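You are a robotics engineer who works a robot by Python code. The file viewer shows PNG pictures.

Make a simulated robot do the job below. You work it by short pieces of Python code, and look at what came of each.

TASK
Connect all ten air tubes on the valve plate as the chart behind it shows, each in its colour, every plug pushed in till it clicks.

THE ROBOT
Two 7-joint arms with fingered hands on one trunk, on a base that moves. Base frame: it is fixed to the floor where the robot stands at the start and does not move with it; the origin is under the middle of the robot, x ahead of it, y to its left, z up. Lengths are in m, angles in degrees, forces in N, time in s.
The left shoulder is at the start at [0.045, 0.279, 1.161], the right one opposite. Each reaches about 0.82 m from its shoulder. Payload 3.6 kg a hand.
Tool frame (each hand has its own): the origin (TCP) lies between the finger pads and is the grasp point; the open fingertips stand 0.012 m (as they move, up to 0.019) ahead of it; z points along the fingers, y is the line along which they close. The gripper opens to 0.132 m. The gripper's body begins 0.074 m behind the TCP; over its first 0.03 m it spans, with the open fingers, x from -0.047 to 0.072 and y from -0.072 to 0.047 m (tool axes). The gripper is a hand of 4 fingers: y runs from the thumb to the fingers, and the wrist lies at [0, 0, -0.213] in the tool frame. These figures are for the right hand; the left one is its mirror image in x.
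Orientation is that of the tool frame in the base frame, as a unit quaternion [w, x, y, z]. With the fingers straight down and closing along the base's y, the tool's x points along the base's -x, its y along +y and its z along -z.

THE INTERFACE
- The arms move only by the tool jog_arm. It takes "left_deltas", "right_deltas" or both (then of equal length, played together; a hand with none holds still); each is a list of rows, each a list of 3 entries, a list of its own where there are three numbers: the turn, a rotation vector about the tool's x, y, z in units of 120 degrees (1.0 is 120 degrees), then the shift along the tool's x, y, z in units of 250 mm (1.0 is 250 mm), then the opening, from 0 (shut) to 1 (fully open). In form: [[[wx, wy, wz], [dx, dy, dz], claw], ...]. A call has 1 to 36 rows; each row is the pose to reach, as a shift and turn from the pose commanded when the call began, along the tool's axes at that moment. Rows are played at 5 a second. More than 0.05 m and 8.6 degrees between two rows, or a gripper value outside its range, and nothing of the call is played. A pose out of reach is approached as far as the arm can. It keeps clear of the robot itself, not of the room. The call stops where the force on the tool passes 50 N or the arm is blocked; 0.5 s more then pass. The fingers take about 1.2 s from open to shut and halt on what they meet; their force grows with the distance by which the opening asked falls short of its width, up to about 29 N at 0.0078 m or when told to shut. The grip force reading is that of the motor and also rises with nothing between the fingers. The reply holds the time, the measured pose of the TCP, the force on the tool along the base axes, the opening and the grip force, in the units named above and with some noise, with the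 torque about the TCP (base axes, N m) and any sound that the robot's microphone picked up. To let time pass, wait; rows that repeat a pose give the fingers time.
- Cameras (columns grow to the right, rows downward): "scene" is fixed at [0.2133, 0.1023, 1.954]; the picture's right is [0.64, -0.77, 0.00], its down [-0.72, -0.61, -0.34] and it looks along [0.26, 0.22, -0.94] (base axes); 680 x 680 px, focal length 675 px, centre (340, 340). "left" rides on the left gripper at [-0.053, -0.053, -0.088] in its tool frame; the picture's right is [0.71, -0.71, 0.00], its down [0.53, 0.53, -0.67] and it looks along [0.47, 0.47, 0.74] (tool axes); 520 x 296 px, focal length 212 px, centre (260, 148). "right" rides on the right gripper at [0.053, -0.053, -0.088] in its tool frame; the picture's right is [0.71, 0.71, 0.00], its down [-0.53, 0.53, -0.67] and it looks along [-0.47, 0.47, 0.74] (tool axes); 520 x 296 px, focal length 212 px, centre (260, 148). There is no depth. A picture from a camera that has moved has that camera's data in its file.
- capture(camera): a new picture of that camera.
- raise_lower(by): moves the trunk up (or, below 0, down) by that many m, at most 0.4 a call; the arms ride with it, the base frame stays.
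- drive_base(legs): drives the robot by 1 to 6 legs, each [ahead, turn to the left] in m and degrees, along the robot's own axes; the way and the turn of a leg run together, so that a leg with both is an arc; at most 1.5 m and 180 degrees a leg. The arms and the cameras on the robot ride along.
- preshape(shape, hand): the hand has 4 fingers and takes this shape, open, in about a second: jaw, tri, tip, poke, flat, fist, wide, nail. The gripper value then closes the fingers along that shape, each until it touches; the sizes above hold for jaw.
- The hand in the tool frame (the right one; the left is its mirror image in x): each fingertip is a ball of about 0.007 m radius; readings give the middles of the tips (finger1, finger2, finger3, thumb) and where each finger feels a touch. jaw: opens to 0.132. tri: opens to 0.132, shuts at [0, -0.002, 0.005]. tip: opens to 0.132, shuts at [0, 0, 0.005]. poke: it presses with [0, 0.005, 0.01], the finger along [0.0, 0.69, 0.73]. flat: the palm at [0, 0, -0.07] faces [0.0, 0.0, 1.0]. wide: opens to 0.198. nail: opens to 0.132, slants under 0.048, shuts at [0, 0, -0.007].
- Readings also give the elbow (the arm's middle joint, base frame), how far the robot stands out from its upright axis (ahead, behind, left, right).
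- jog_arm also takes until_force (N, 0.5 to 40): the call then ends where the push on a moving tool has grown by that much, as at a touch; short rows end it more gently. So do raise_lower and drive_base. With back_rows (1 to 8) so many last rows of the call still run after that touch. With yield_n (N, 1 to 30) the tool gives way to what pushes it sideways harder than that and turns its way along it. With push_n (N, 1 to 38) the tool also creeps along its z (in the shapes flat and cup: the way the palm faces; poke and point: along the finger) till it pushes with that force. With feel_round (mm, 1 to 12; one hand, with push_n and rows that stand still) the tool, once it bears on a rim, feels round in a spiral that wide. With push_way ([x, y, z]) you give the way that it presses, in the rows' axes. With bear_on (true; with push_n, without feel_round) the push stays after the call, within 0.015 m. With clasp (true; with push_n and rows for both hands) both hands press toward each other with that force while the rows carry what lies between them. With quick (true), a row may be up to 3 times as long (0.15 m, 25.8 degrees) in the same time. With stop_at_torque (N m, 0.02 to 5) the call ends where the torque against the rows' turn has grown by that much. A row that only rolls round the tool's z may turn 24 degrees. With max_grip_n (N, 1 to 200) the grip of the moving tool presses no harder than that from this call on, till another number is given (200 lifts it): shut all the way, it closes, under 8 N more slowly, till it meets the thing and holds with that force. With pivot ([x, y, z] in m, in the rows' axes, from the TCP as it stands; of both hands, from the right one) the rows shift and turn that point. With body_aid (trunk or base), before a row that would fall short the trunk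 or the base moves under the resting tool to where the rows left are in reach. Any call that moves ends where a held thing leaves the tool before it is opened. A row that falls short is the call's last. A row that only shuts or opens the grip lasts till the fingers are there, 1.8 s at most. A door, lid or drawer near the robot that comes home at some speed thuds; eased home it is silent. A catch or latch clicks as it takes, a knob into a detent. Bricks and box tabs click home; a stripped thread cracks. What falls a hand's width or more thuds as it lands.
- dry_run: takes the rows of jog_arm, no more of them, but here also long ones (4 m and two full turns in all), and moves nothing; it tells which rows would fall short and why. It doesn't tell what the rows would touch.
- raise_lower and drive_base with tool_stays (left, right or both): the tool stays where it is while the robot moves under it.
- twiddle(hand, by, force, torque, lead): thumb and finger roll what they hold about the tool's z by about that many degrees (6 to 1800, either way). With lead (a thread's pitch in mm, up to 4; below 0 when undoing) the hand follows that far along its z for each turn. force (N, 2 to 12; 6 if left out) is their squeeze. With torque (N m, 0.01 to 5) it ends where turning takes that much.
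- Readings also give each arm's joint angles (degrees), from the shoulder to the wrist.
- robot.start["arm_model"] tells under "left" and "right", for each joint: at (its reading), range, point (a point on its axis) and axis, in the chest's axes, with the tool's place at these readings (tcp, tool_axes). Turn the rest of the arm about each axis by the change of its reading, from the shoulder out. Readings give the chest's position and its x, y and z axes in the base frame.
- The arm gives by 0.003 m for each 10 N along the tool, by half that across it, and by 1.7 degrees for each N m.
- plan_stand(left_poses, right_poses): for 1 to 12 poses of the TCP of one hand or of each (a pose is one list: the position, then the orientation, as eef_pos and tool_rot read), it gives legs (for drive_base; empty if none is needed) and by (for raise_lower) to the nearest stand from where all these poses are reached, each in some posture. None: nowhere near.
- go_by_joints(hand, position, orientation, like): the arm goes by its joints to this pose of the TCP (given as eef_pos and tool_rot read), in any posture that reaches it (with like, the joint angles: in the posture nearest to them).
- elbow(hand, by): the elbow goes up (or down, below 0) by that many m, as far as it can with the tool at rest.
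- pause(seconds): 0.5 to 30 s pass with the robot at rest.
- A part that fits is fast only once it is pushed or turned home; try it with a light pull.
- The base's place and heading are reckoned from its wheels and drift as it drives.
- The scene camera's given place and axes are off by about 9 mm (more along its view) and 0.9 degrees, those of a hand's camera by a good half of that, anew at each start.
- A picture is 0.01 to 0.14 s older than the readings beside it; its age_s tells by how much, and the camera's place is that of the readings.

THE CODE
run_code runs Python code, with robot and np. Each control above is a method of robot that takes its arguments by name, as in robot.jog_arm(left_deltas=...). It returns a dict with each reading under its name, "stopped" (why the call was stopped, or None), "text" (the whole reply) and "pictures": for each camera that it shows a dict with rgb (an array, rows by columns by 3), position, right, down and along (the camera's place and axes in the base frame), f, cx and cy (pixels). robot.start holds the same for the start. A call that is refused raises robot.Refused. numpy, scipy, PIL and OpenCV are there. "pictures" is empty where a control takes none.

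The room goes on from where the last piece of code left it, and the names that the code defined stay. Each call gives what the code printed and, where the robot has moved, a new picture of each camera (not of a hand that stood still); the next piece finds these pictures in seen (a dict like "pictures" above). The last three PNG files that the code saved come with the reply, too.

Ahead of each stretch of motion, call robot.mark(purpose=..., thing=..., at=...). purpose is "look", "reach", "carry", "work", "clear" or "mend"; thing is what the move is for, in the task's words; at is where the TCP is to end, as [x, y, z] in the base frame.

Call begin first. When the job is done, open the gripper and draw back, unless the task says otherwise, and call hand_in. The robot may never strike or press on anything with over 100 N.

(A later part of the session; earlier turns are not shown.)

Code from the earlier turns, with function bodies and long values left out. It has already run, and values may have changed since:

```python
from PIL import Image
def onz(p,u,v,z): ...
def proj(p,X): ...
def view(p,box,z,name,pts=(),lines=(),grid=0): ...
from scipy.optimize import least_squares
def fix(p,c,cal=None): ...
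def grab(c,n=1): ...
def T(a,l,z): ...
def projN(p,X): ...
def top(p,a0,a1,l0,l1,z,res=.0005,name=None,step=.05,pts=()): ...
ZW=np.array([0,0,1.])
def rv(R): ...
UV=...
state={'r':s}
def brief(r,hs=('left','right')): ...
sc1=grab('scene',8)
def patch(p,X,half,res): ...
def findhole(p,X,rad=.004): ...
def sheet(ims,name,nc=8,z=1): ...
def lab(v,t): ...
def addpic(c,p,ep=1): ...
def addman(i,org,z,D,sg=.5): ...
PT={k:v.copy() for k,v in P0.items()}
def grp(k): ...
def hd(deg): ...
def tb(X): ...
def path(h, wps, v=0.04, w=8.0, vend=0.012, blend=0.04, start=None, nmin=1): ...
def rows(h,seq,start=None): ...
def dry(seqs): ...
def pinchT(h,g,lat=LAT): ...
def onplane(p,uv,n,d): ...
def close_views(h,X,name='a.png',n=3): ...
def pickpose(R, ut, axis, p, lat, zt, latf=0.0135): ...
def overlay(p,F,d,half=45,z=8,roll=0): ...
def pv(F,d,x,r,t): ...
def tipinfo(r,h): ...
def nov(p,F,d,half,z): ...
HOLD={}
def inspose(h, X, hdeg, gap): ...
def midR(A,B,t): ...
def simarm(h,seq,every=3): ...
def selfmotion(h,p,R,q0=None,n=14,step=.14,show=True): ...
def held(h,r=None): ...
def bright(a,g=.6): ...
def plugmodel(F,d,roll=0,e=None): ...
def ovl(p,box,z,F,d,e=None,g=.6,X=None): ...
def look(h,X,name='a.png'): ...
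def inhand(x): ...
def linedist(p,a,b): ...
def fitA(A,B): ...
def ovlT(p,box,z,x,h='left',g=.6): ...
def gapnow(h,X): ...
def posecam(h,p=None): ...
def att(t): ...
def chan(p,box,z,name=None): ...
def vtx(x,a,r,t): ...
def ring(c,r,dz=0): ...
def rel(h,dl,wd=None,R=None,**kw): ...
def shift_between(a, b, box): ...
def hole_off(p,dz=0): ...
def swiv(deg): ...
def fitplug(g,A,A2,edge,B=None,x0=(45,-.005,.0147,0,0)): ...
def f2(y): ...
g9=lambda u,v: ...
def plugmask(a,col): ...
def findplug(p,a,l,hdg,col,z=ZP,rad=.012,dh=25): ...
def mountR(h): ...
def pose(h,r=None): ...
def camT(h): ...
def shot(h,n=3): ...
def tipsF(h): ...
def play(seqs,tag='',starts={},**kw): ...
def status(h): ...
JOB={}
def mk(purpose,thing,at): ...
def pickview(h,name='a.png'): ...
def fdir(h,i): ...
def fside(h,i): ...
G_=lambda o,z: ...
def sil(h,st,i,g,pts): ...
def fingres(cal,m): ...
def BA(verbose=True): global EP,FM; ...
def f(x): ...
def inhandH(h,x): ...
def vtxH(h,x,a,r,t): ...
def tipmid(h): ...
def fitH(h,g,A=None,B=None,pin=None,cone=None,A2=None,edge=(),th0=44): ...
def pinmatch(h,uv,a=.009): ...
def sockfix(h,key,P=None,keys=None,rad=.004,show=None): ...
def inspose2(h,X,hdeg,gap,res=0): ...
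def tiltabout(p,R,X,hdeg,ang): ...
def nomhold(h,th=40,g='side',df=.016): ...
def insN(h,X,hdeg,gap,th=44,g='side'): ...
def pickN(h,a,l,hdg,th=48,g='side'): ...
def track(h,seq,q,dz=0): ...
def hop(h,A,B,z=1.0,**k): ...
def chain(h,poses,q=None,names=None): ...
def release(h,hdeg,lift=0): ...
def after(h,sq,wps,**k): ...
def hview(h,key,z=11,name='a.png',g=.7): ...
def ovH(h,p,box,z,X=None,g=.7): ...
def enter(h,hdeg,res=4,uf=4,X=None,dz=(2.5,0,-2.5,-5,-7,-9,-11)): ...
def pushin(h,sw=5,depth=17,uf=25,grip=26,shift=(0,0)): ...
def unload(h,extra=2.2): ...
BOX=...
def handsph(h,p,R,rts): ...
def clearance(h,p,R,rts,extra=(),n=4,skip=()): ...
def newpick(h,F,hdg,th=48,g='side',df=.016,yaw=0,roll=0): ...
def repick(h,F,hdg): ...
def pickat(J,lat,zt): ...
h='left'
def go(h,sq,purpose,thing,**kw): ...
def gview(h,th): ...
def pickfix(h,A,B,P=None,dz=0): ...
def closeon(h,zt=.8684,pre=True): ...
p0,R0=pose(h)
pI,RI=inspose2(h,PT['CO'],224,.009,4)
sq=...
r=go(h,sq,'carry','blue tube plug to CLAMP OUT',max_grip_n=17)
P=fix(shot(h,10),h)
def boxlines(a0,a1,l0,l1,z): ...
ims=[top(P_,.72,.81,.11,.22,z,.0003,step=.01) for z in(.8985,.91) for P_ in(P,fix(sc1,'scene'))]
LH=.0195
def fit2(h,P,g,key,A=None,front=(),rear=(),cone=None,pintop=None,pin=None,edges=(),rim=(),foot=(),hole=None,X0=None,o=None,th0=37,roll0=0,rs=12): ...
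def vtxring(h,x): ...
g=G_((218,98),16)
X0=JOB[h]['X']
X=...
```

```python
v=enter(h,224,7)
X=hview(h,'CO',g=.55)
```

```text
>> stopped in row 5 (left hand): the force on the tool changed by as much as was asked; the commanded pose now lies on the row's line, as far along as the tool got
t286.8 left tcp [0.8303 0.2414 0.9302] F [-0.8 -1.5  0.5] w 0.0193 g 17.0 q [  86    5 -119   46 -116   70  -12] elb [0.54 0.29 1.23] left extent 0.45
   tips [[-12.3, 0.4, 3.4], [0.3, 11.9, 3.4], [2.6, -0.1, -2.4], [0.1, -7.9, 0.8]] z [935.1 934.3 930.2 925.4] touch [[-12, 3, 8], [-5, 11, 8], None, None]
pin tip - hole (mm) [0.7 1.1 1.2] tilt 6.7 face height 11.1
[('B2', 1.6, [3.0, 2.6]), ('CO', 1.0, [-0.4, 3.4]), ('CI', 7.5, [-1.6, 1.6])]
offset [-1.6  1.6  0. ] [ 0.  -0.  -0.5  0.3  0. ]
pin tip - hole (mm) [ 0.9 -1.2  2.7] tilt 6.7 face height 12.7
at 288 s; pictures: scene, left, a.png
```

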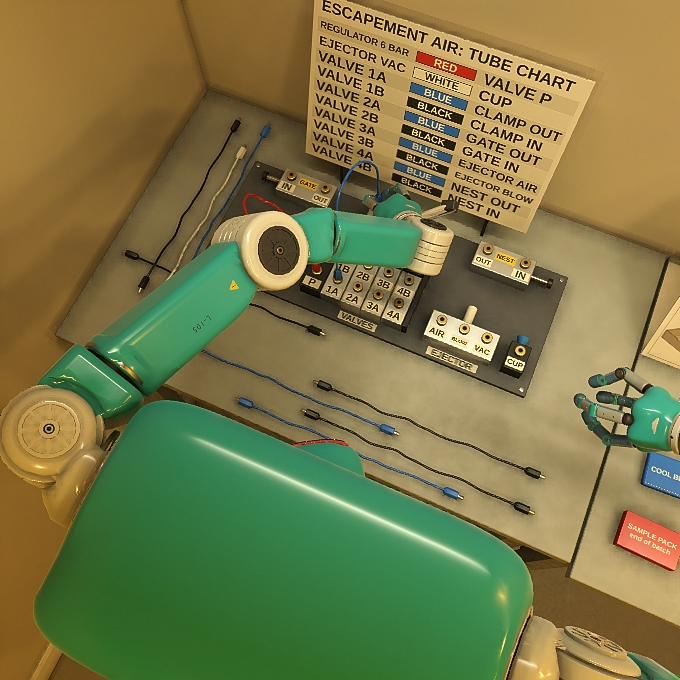

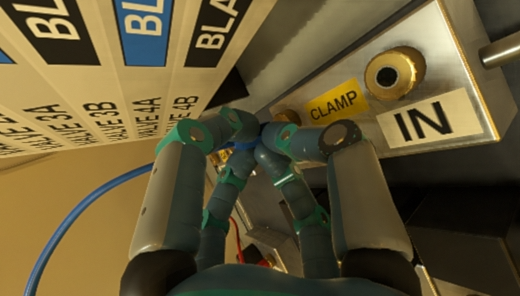

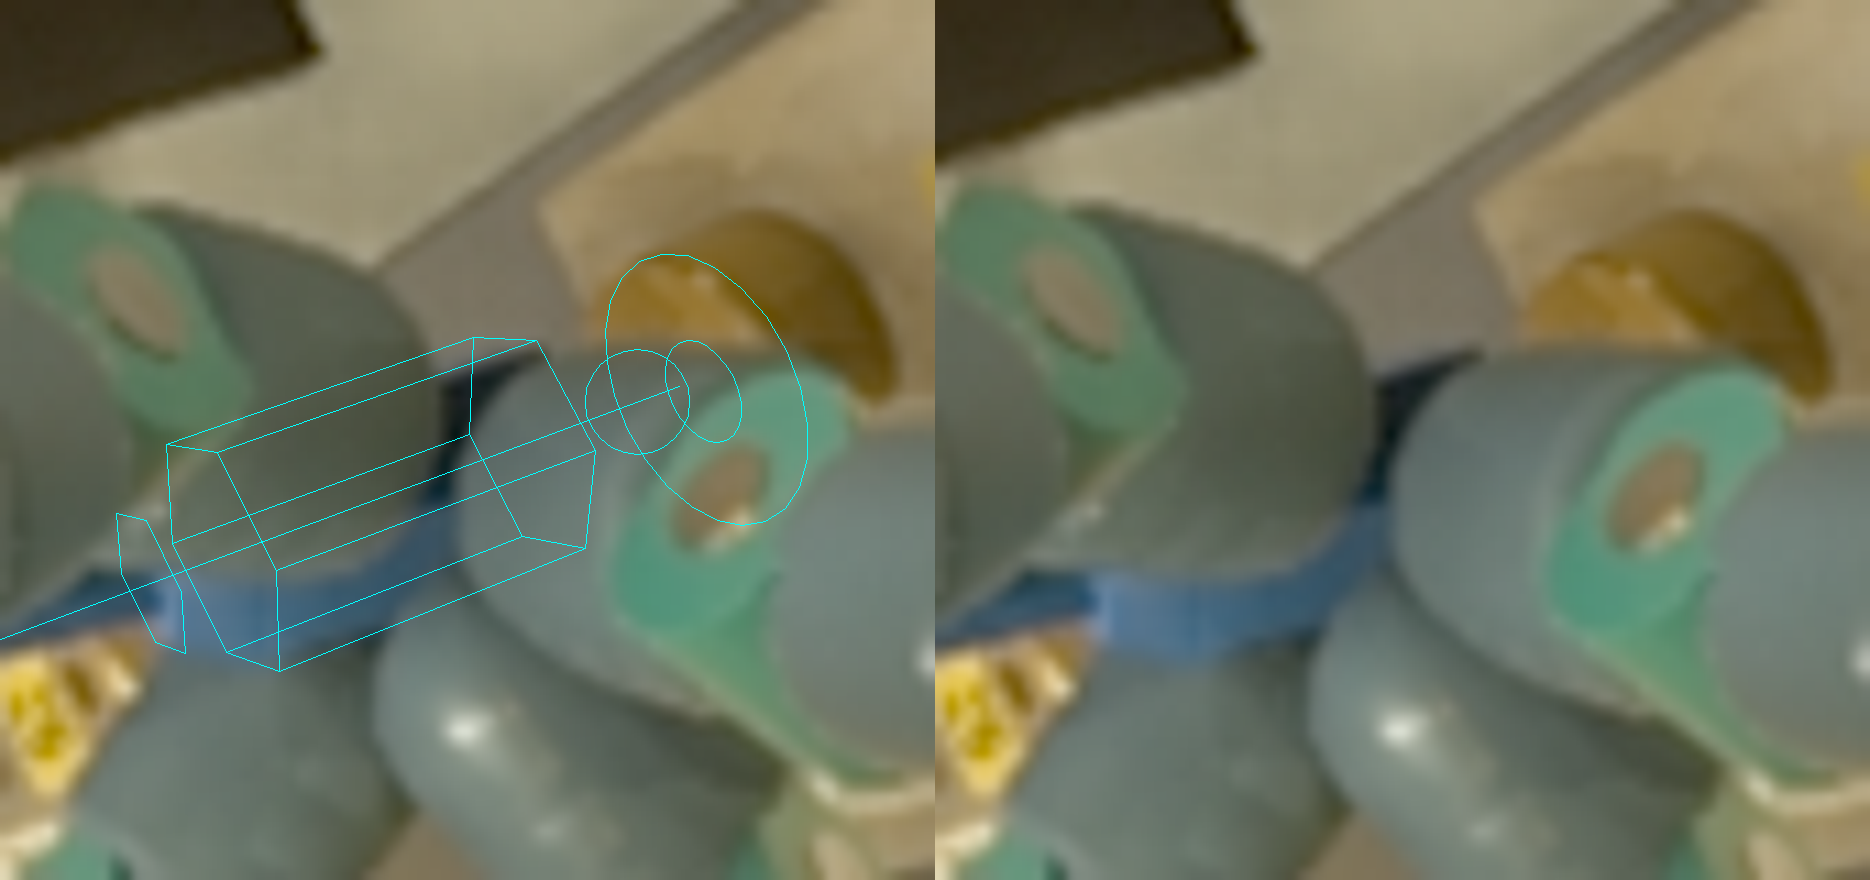

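```python
P=fix(shot(h,10),h);view(dict(rgb=bright(np.asarray(P['rgb']),.5)),(218,98,308,158),16,'a.png')
Pr=fix(shot('right',8),'right');uv=proj(Pr,PT['CO']).astype(int);print(uv)
```

```text
[140 -72]
at 294 s; pictures: a.png
```

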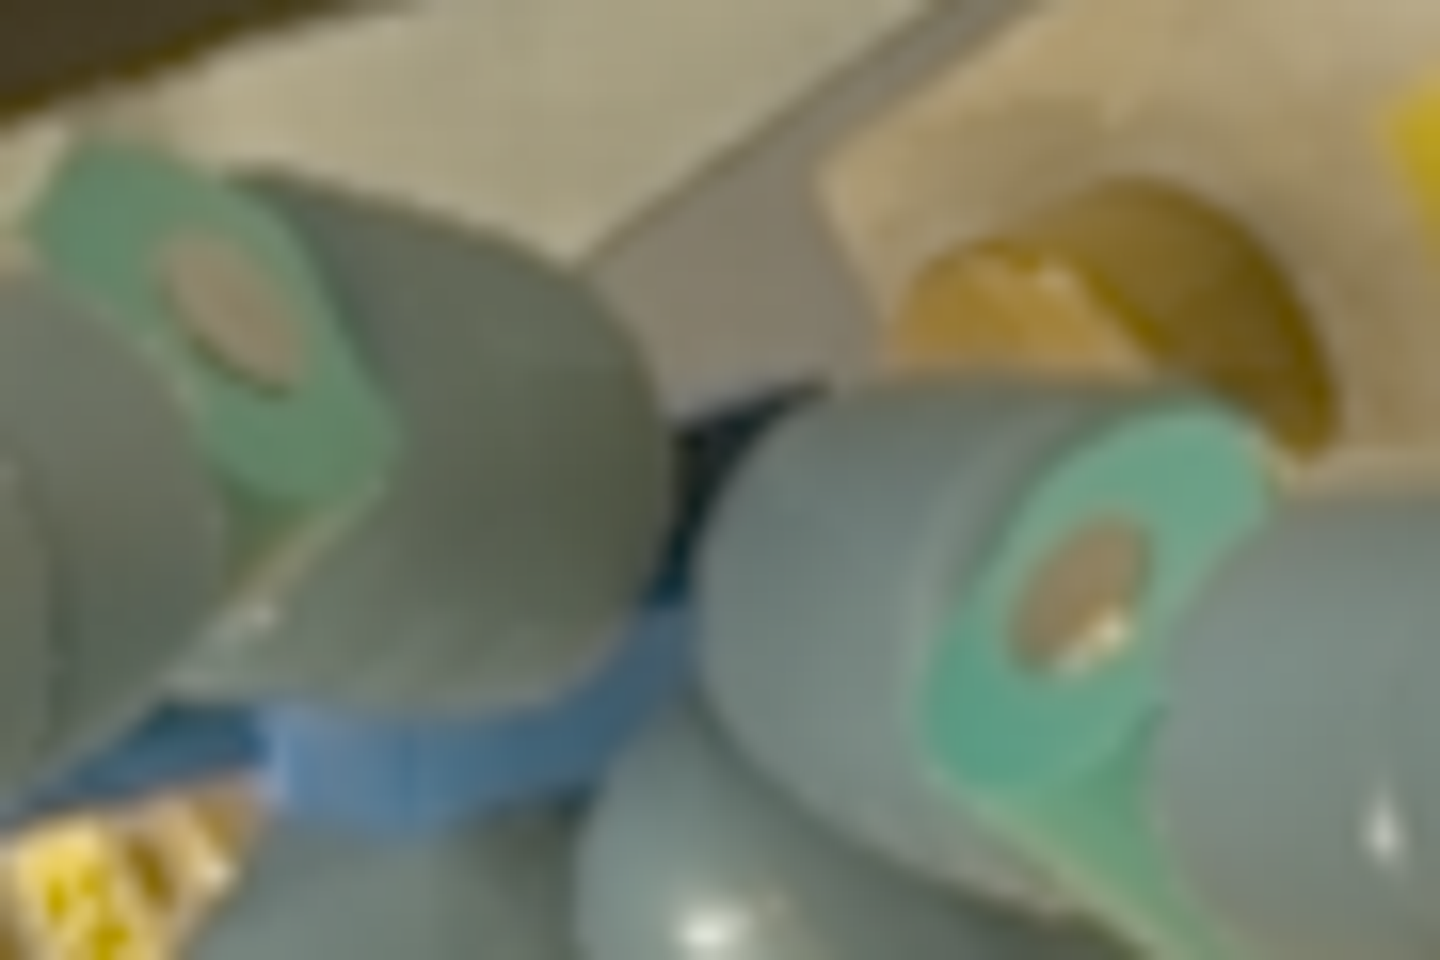

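```python
def fit2(h,P,g,key,A=None,front=(),rear=(),cone=None,pintop=None,pin=None,edges=(),rim=(),foot=(),hole=None,X0=None,o=None,th0=36,roll0=0,rs=12,also=(),touch=None):
    c=camT(h);um,zm,wm=tipmid(h);p0,R0=pose(h);Xn=PT[key] if X0 is None else X0;u=UV[h,HOLD[h].get('g','side')];AL=[(k,findhole(P,PT[k])[0]) for k in also]
    def f(y):
        x=y[:6];X=Xn+y[6:9];e=[];F,d,n,fr=inhandH(h,x);m=um*u+zm*ZW
        if A:e+=list((proj(c,vtxH(h,x,-LH,.0066,60))-g(*A))/.5)
        for t,q in front:e+=list((proj(c,vtxH(h,x,0,.0066,t))-g(*q))/.8)
        for t,q in rear:e+=list((proj(c,vtxH(h,x,-LH,.0066,t))-g(*q))/.8)
        if cone:e+=list((proj(c,vtxH(h,x,-.0237,0,0))-g(*cone))/.7)
        b,z=projN(c,vtxH(h,x,.0075,0,0))
        if pin:e+=list((b-g(*pin))/.6)
        if pintop:e+=[(np.linalg.norm(b-g(*pintop))-.003*212/z)/.5,(b[0]-g(*pintop)[0])/2]
        for t,q in edges:e+=[linedist(g(*q),proj(c,vtxH(h,x,-LH,.0066,t)),proj(c,vtxH(h,x,0,.0066,t)))/.5]
        e+=[(np.linalg.norm((onz(P,*g(*q),X[2])-X)[:2])-.0085)/.0004 for q in rim]+[(np.linalg.norm((onz(P,*g(*q),X[2]-.0075)-X)[:2])-.0085)/.0005 for q in foot]
        if hole:e+=list((proj(P,X)-g(*hole))/.5)
        for k,q in AL:e+=list((proj(P,PT[k]+X-PT[key])-q)/(.3+.0004*212/np.linalg.norm(PT[k]-P['position'])))
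        if o:e+=list((proj(o[0],p0+R0@vtxH(h,x,-.0237,0,0))-proj(o[0],X)-(o[2]-o[1]))/.5)
        if touch is not None:e+=[((p0+R0@vtxH(h,x,.0075,0,0))[2]-.003-X[2]-touch)/.0003]
        s_=[.003,.003,.0015] if X0 is None else [.0003]*3
        return np.r_[e,(x[3]-wm)/.0007,(x[4]-roll0)/rs,x[5]/4,(x[0]-th0)/6,((m-F)@n-.004)/.0015,y[6:9]/s_]
    r_=least_squares(f,np.r_[HOLD[h]['x'][:4],roll0,0,0,0,0],x_scale=[1,.001,.001,.001,1,1,.001,.001,.001]);x=r_.x[:6];F,d,n,fr=inhandH(h,x);m=um*u+zm*ZW;X=Xn+r_.x[6:9]
    print('theta %.1f u %.1f z %.1f w %.1f (tips %.1f) roll %.1f yaw %.1f | pinch %.1f behind the face, %.1f over the axis'%(x[0],x[1]*1e3,x[2]*1e3,x[3]*1e3,wm*1e3,x[4],x[5],(F-m)@d*1e3,(m-F)@n*1e3),'socket',(tb(X-PT[key])*1e3).round(1),'rms %.2f max %.1f'%(np.sqrt((r_.fun**2).mean()),np.abs(r_.fun).max()))
    HOLD[h].update(F=F,d=d,x=x);JOB[h]['X']=X;gapnow(h,X);return X
kw=dict(A=(410,832),front=[(180,(828,385))],cone=(250,728),edges=[(60,(580,785)),(180,(675,428)),(120,(670,610))],rim=[(895,340),(935,265),(1010,238),(1090,275),(1170,365)],foot=[(1140,180),(1240,225),(1310,330),(1335,420)],also=['CI'])
X=fit2(h,P,g,'CO',**kw);X=fit2(h,P,g,'CO',touch=0,**kw)
Image.fromarray(ovH(h,P,(218,98,308,158),16,X,.5)).save('a.png')
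```

```text
theta 28.1 u 3.0 z 14.9 w -0.0 (tips 0.1) roll 1.8 yaw 0.7 | pinch 15.7 behind the face, 4.7 over the axis socket [-1.3  1.2  0.6] rms 0.64 max 1.4
pin tip - hole (mm) [-0.7 -2.5  2.8] tilt 11.3 face height 12.6
theta 27.8 u 3.0 z 16.4 w 0.6 (tips 0.1) roll -1.3 yaw -1.1 | pinch 16.3 behind the face, 6.1 over the axis socket [-1.4  0.2  1.6] rms 0.80 max 1.5
pin tip - hole (mm) [-0.1 -0.6  0.8] tilt 11.9 face height 10.6
at 294 s; pictures: a.png
```

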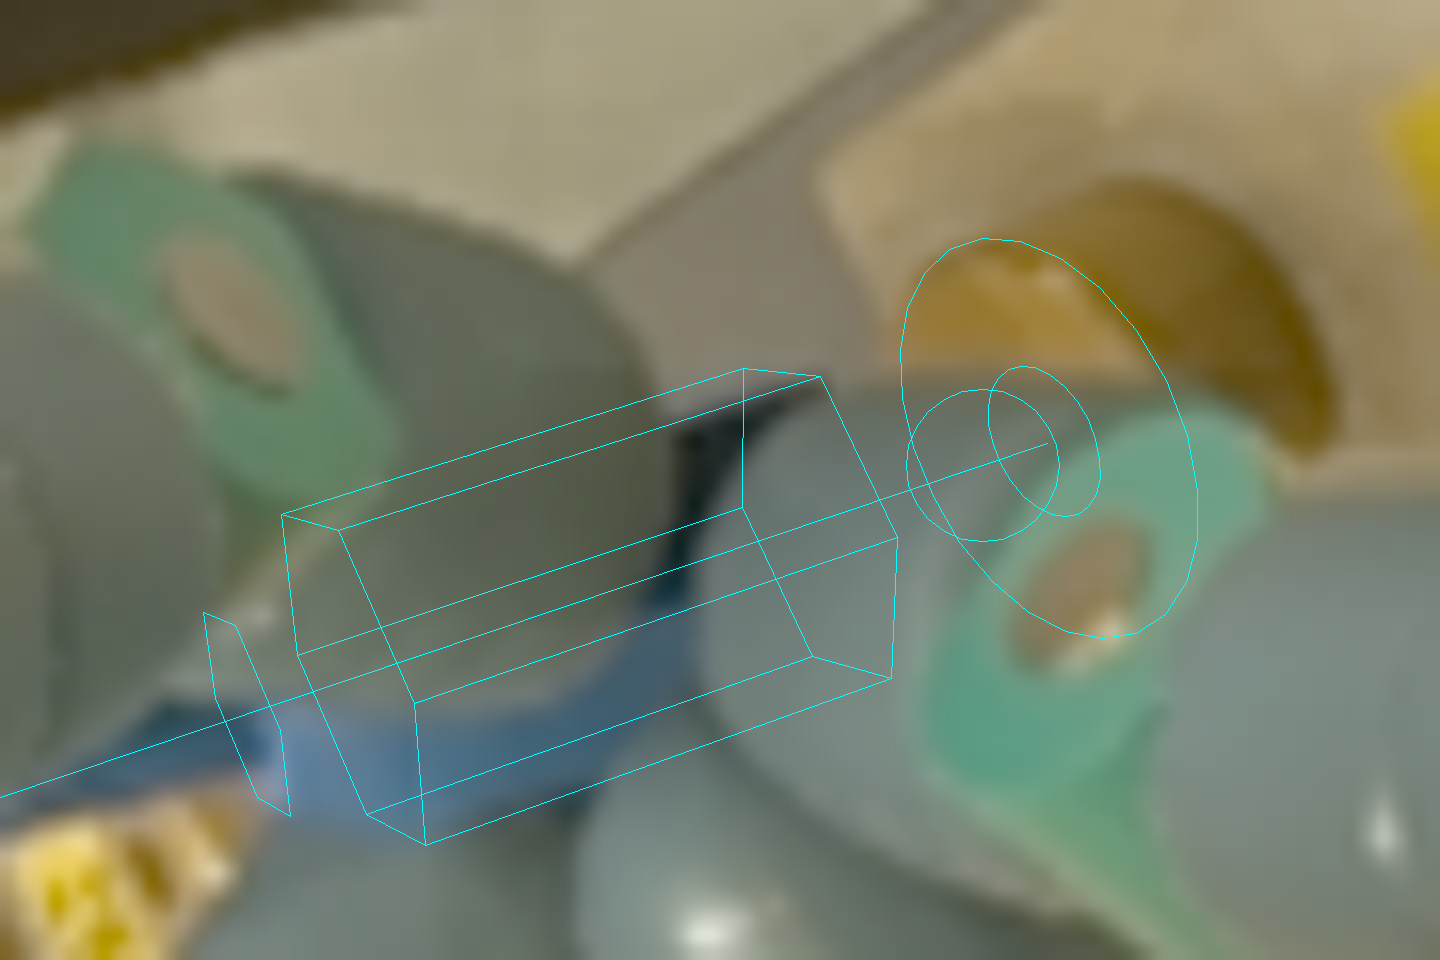

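```python
def feel(h,mm=2.5,pn=9):
    p0,R0=pose(h);r=play({h:[(p0,R0,0)]*2},push_n=pn,feel_round=mm,push_way=[float(v) for v in R0.T@-ZW]);status(h);p1,R1=pose(h)
    print('moved',(tb(p1-p0)*1000).round(1),'turned',tb(np.degrees(rv(R1@R0.T))).round(1));return r
r=feel(h)
X=hview(h,'CO',g=.55)
```

```text
>> the left tool went since the first touch [0.0, 0.0007, -0.0007]
t313.1 left tcp [0.8315 0.2433 0.9277] F [-0.1  0.5  7.3] w 0.0193 g 16.4 q [  85    4 -119   45 -116   70  -12] elb [0.54 0.3  1.23] left extent 0.45
   tips [[-14.0, -0.7, 3.0], [0.3, 11.9, 3.4], [2.1, -0.3, -3.2], [0.1, -7.9, 0.8]] z [933.4 931.8 928.4 922.9] touch [[-12, 3, 8], [-3, 10, 7], None, None]
moved [ 1.2  1.9 -2.5] turned [ 0.2 -0.5  0.2]
[('CO', 0.9, [0.8, 2.8]), ('CI', 7.7, [-1.0, 1.6])]
offset [-1.   1.6  0. ] [ 0.  -0.  -0.4  0.3  0. ]
pin tip - hole (mm) [ 0.8  0.  -0. ] tilt 11.4 face height 9.8
at 313 s; pictures: scene, a.png
```

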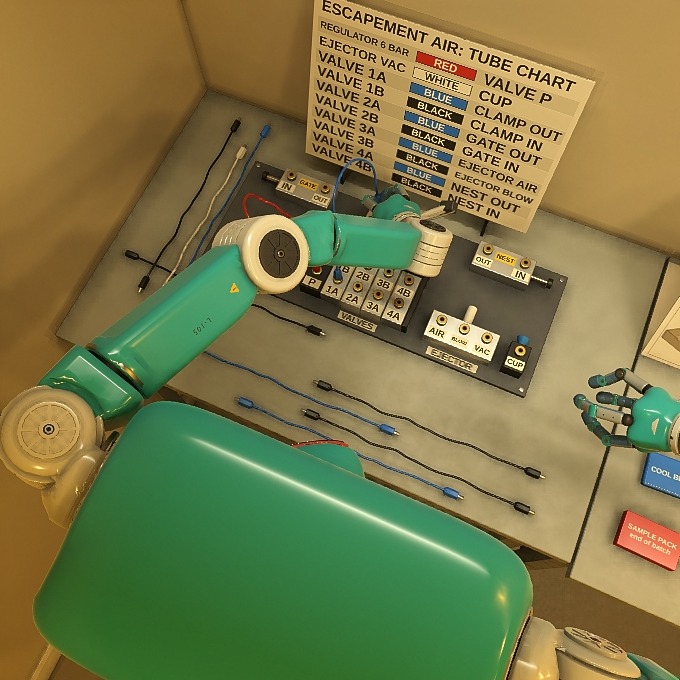

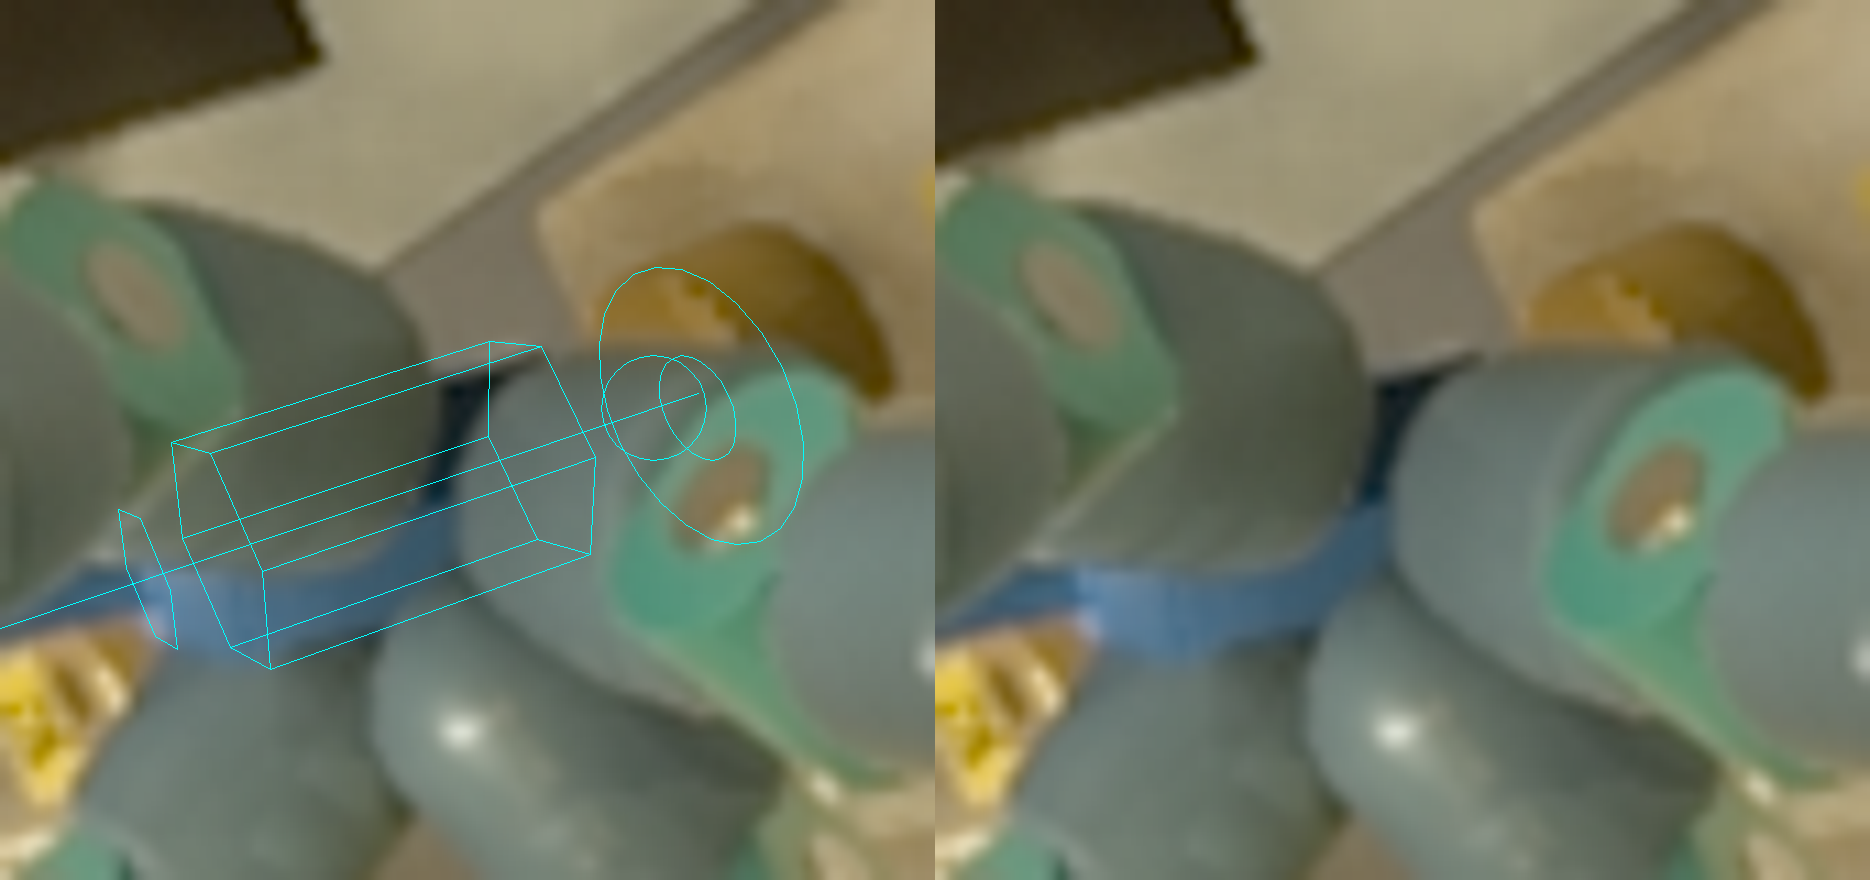

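```python
r=state['r'];print([l for l in r['text'].split('\n') if 'left' in l and ('force' in l or 'torque' in l or 'touch' in l)],r['stopped'])
P=fix(shot(h,12),h);view(dict(rgb=bright(np.asarray(P['rgb']),.5)),(218,98,308,158),16,'a.png')
sc=fix(grab('scene',10),'scene');uv=proj(sc,PT['CO']).astype(int);bs=(uv[0]-30,uv[1]-40,uv[0]+50,uv[1]+25)
F,d=held(h);sheet([ovl(sc,bs,11,F,d,X=PT['CO'],g=.7),ovl(sc,bs,11,None,d,g=.7)],'b.png',2)
```

```text
['left_wrist_force: [-0.6, 0.4, 8.0]', 'left_mean force: [-0.25, 0.43, 7.3]', 'left_torque: [0.09, -0.07, 0.02]', 'left_gripper_force: 16.4', 'left_touch: [[-0.0124, 0.0029, 0.0077], [-0.0029, 0.0099, 0.0073], -, -]', 'the left tool went since the first touch: [0.0, 0.0007, -0.0007]'] None
at 313 s; pictures: a.png, b.png
```

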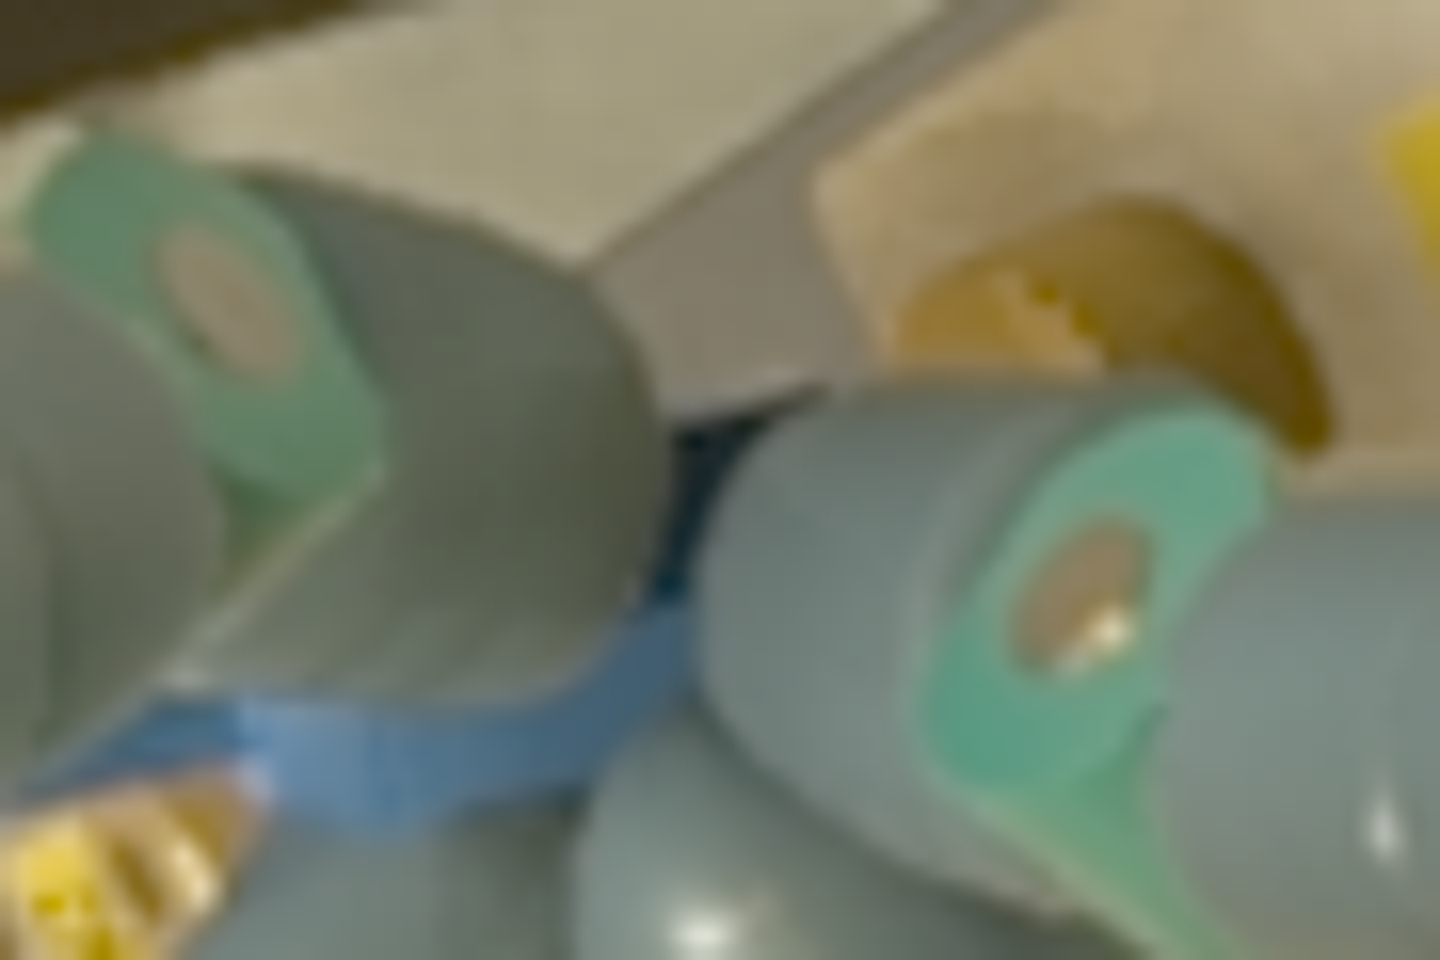

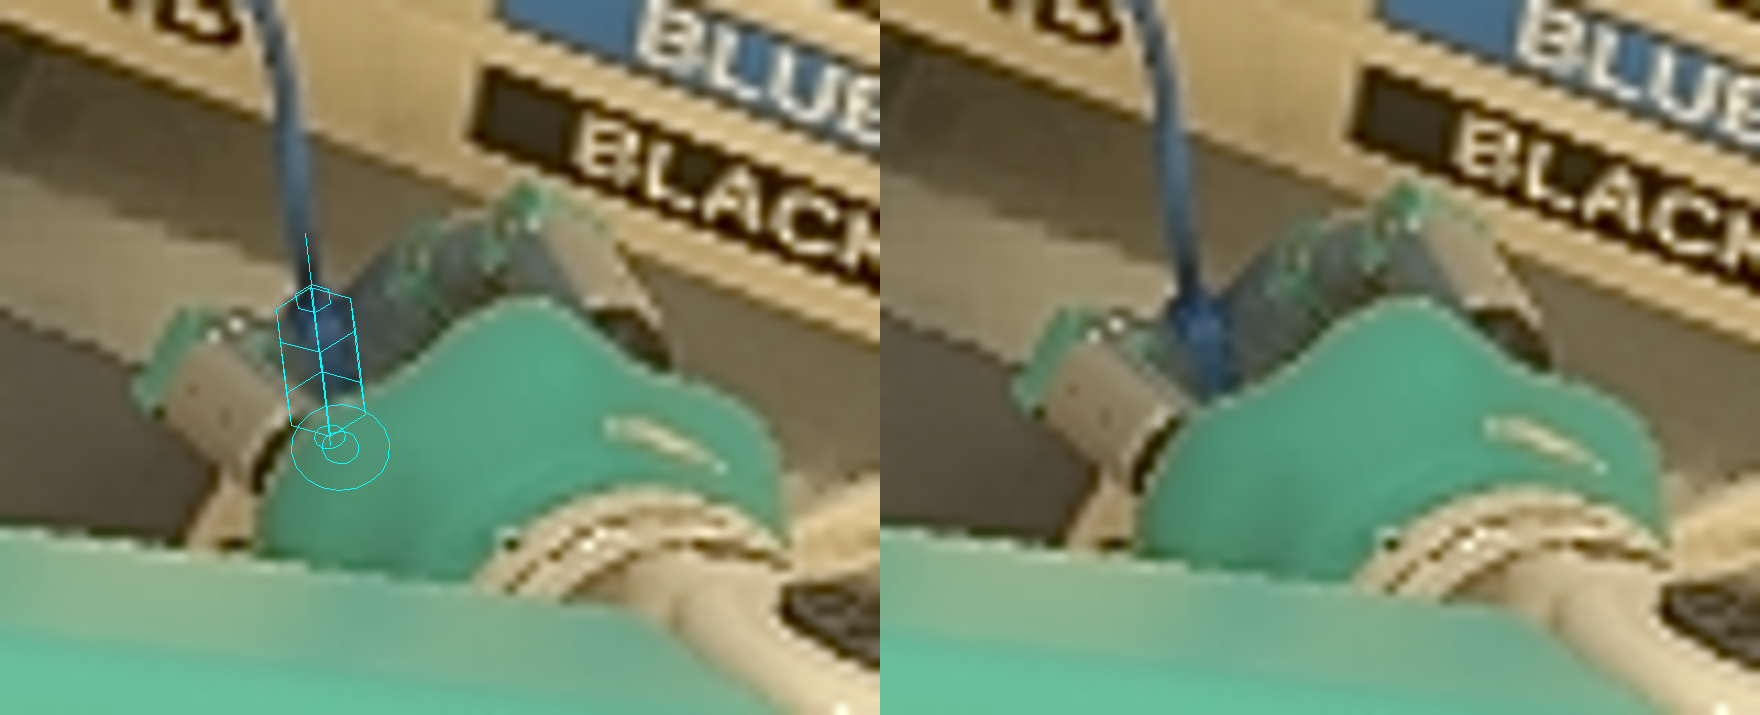

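```python
kw=dict(A=(385,835),front=[(180,(828,388))],cone=(225,715),edges=[(60,(580,785)),(180,(675,432)),(120,(670,610))],rim=[(895,340),(940,290),(1010,268),(1075,310),(1110,360)][:3],foot=[(1140,203),(1240,255),(1305,350),(1332,425)],also=['CI'],th0=28)
X=fit2(h,P,g,'CO',**kw);X=fit2(h,P,g,'CO',touch=0,**kw)
p0,R0=pose(h);um,zm,wm=tipmid(h);F,d=held(h);print('pinch axis point - hole',(tb(F-d*.0155-X)*1000).round(1),'d',tb(d).round(3))
Image.fromarray(ovH(h,P,(218,98,308,158),16,X,.5)).save('a.png')
```

```text
theta 23.5 u 3.2 z 13.0 w -1.0 (tips -0.9) roll 2.7 yaw -0.4 | pinch 14.9 behind the face, 4.2 over the axis socket [-1.1  1.2  0.7] rms 0.43 max 0.8
pin tip - hole (mm) [-0.6 -3.   1.6] tilt 15.6 face height 11.2
theta 23.5 u 3.1 z 13.6 w -0.7 (tips -0.9) roll 1.4 yaw -0.9 | pinch 15.1 behind the face, 4.7 over the axis socket [-1.1  0.8  1.2] rms 0.48 max 0.9
pin tip - hole (mm) [-0.3 -2.1  0.7] tilt 15.6 face height 10.3
pinch axis point - hole [ 3.9  3.3 25.3] d [-0.165 -0.211 -0.963]
at 313 s; pictures: a.png
```

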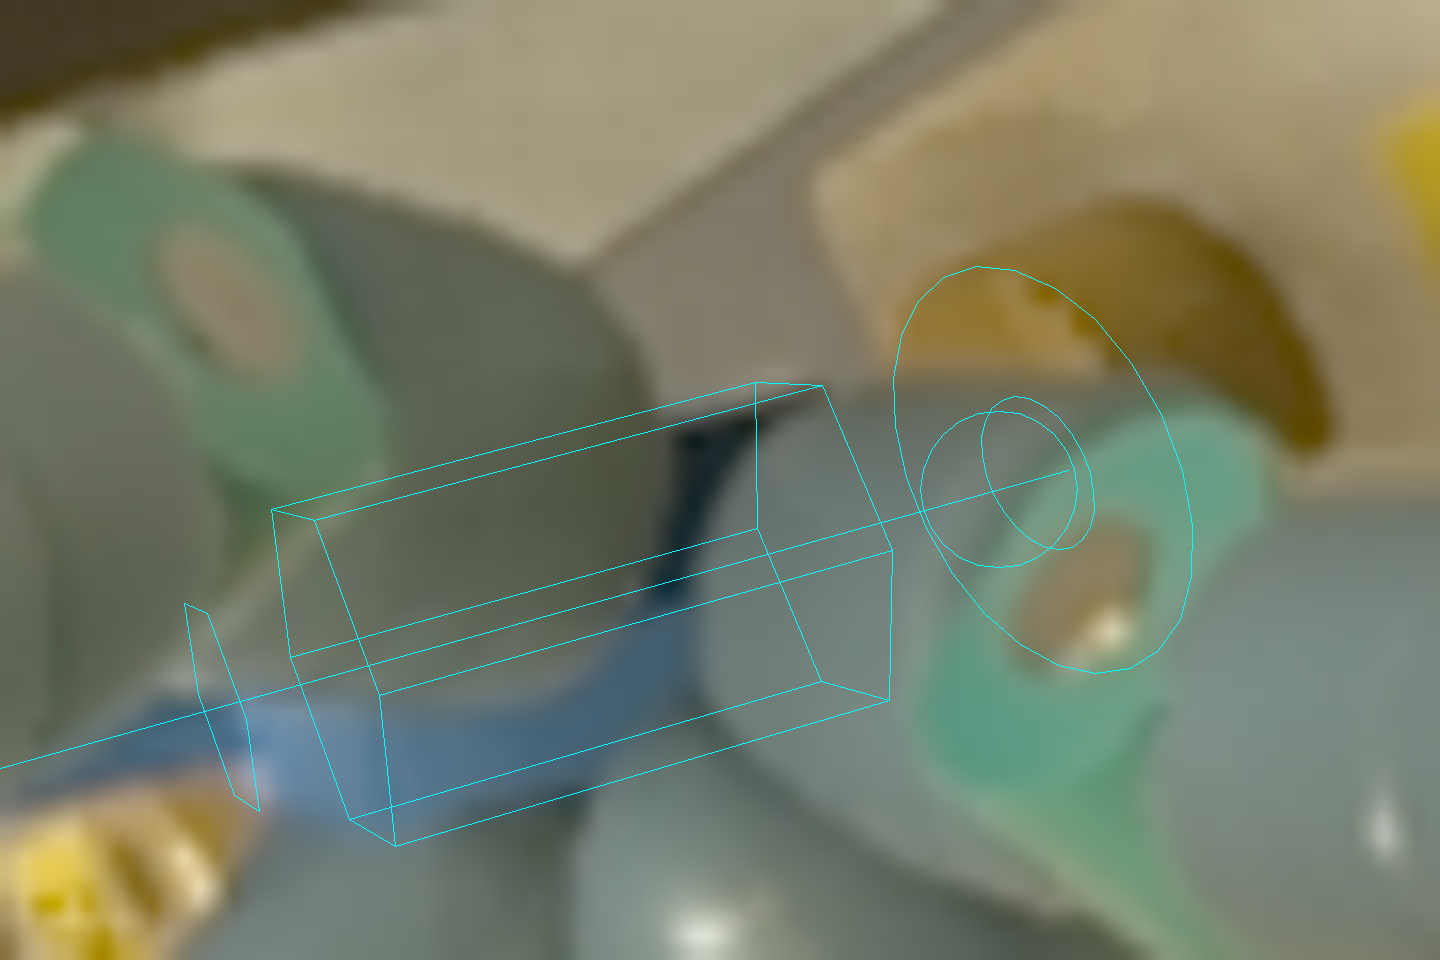

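```python
mk('mend','blue tube plug into CLAMP OUT',pose(h)[0]+T(-.004,-.005,.001))
r=rel(h,[(-1.2,-1.4,.8),(-2.6,-3.1,1.4),(-3.7,-4.4,1.7),(-4.1,-4.9,1.8)]);status(h)
P=fix(shot(h,8),h);view(dict(rgb=bright(np.asarray(P['rgb']),.5)),(218,98,308,158),16,'a.png')
```

```text
>> stopped in row 3 (left hand): the held thing left the tool; the commanded pose is now the measured one
t314.0 left tcp [0.8296 0.2424 0.928 ] F [-0.9 -1.3  1.3] w 0.0196 g 16.3 q [  85    4 -119   45 -116   71  -12] elb [0.54 0.3  1.23] left extent 0.45
   tips [[-14.0, -0.7, 3.0], [0.3, 11.9, 3.4], [2.1, -0.3, -3.2], [0.1, -7.9, 0.8]] z [933.6 932.1 928.7 923.2] touch [[-12, 3, 8], [-3, 9, 8], None, None]
at 316 s; pictures: scene, a.png
```

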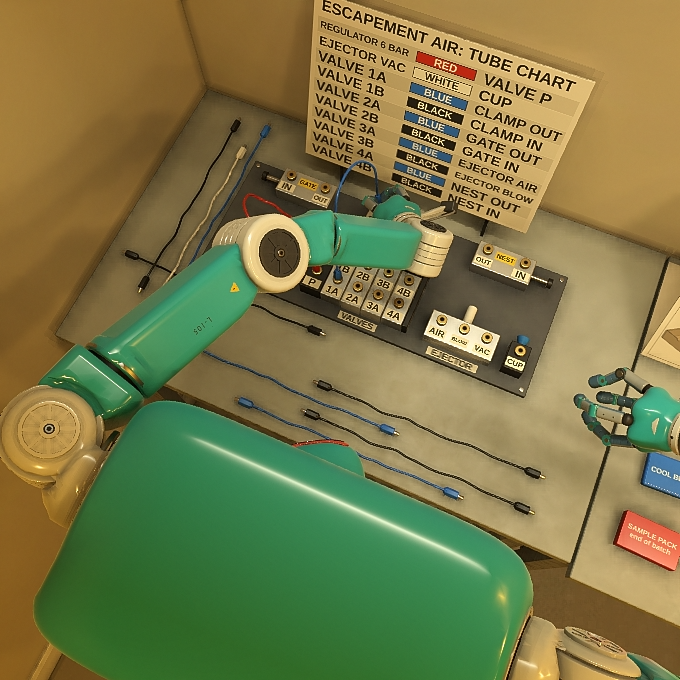

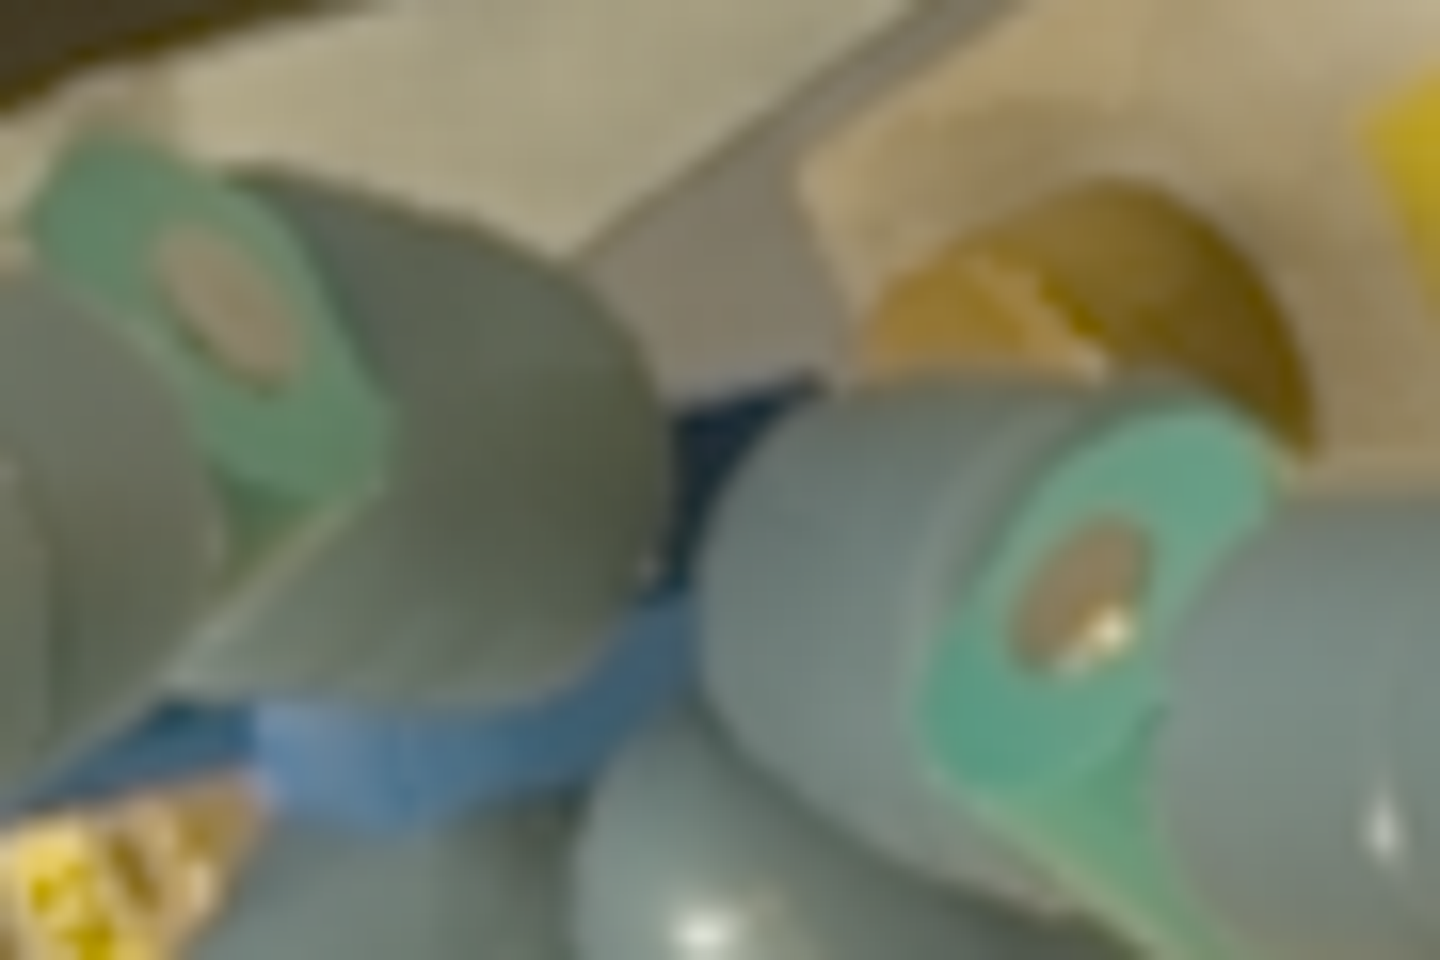

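```python
kw=dict(A=(402,832),front=[(180,(820,376))],cone=(242,722),edges=[(60,(580,780)),(180,(675,420)),(120,(670,600))],rim=[(868,340),(910,280),(985,245),(1065,280)],foot=[(1120,182),(1220,232),(1285,330),(1312,425)],also=['CI'],th0=28)
X=fit2(h,P,g,'CO',**kw);X=fit2(h,P,g,'CO',touch=0,**kw)
p1,R1=inspose2(h,X,224,-.004,2);print(clearance(h,p1,R1,[.0135,.0135,.005,.006],skip=['CO']))
print(robot.dry_run(left_deltas=rows(h,[(p1,R1,0)]))['text'].split('\n')[0])
```

```text
theta 25.5 u 3.2 z 13.9 w -0.9 (tips -0.9) roll 4.3 yaw -1.3 | pinch 15.5 behind the face, 4.5 over the axis socket [-1.9  1.1  0.9] rms 0.54 max 1.5
pin tip - hole (mm) [-0.9 -3.1  1. ] tilt 13.6 face height 10.7
theta 25.5 u 3.2 z 14.2 w -0.8 (tips -0.9) roll 3.8 yaw -1.6 | pinch 15.6 behind the face, 4.7 over the axis socket [-1.9  0.9  1.1] rms 0.54 max 1.4
pin tip - hole (mm) [-0.8 -2.7  0.6] tilt 13.7 face height 10.3
[('coil', 2.4, 'f3.2.0'), ('clamp', 3.3, 'f4.2.0'), ('valve', 6.1, 'f3.2.0'), ('CI', 9.0, 'f4.2.0')]
every row is in reach
at 318 s; pictures: scene
```

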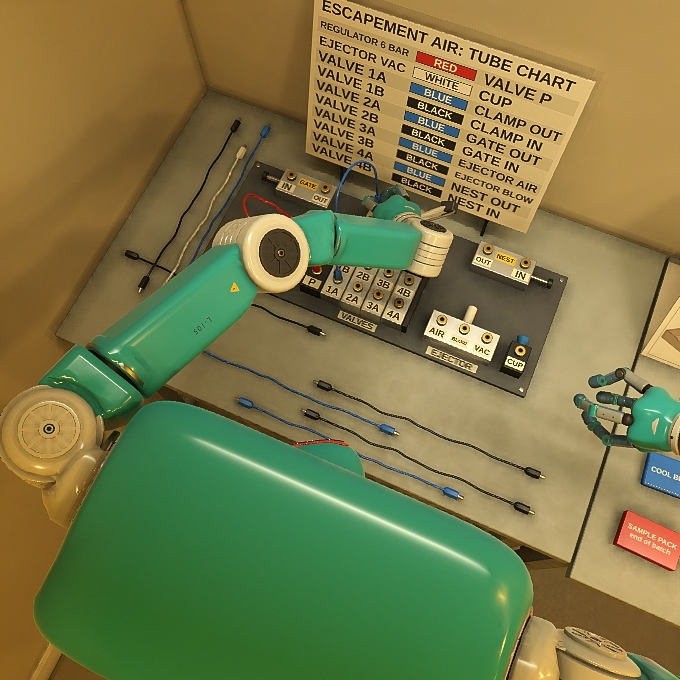

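```python
p0,R0=pose(h);p1,R1=inspose2(h,X,224,.0018,3);JOB[h].update(hdeg=224)
sq=[(p0+[0,0,.002],R0,0),((p0+p1)/2+[0,0,.002],midR(R0,R1,.5),0),(p1+[0,0,.0005],midR(R0,R1,.92),0),(p1,R1,0)]
mk('mend','blue tube plug into CLAMP OUT',p1);r=play({h:sq});status(h);gapnow(h,X)
P=fix(shot(h,8),h);Image.fromarray(ovH(h,P,(218,98,308,158),16,X,.5)).save('a.png')
```

```text
t319.4 left tcp [0.8285 0.2411 0.9271] F [-0.3 -2.5  2. ] w 0.0196 g 17.3 q [  83   -1 -125   41 -122   75   -9] elb [0.53 0.27 1.2 ] left extent 0.453
   tips [[-14.0, -0.7, 3.0], [0.3, 11.9, 3.4], [2.1, -0.3, -3.2], [0.1, -7.9, 0.8]] z [933.7 932.9 927.2 921.6] touch [[-12, 2, 8], [-3, 9, 8], None, None]
pin tip - hole (mm) [ 0.3 -1.1  1.2] tilt 3.1 face height 11.2
at 320 s; pictures: scene, left, a.png
```

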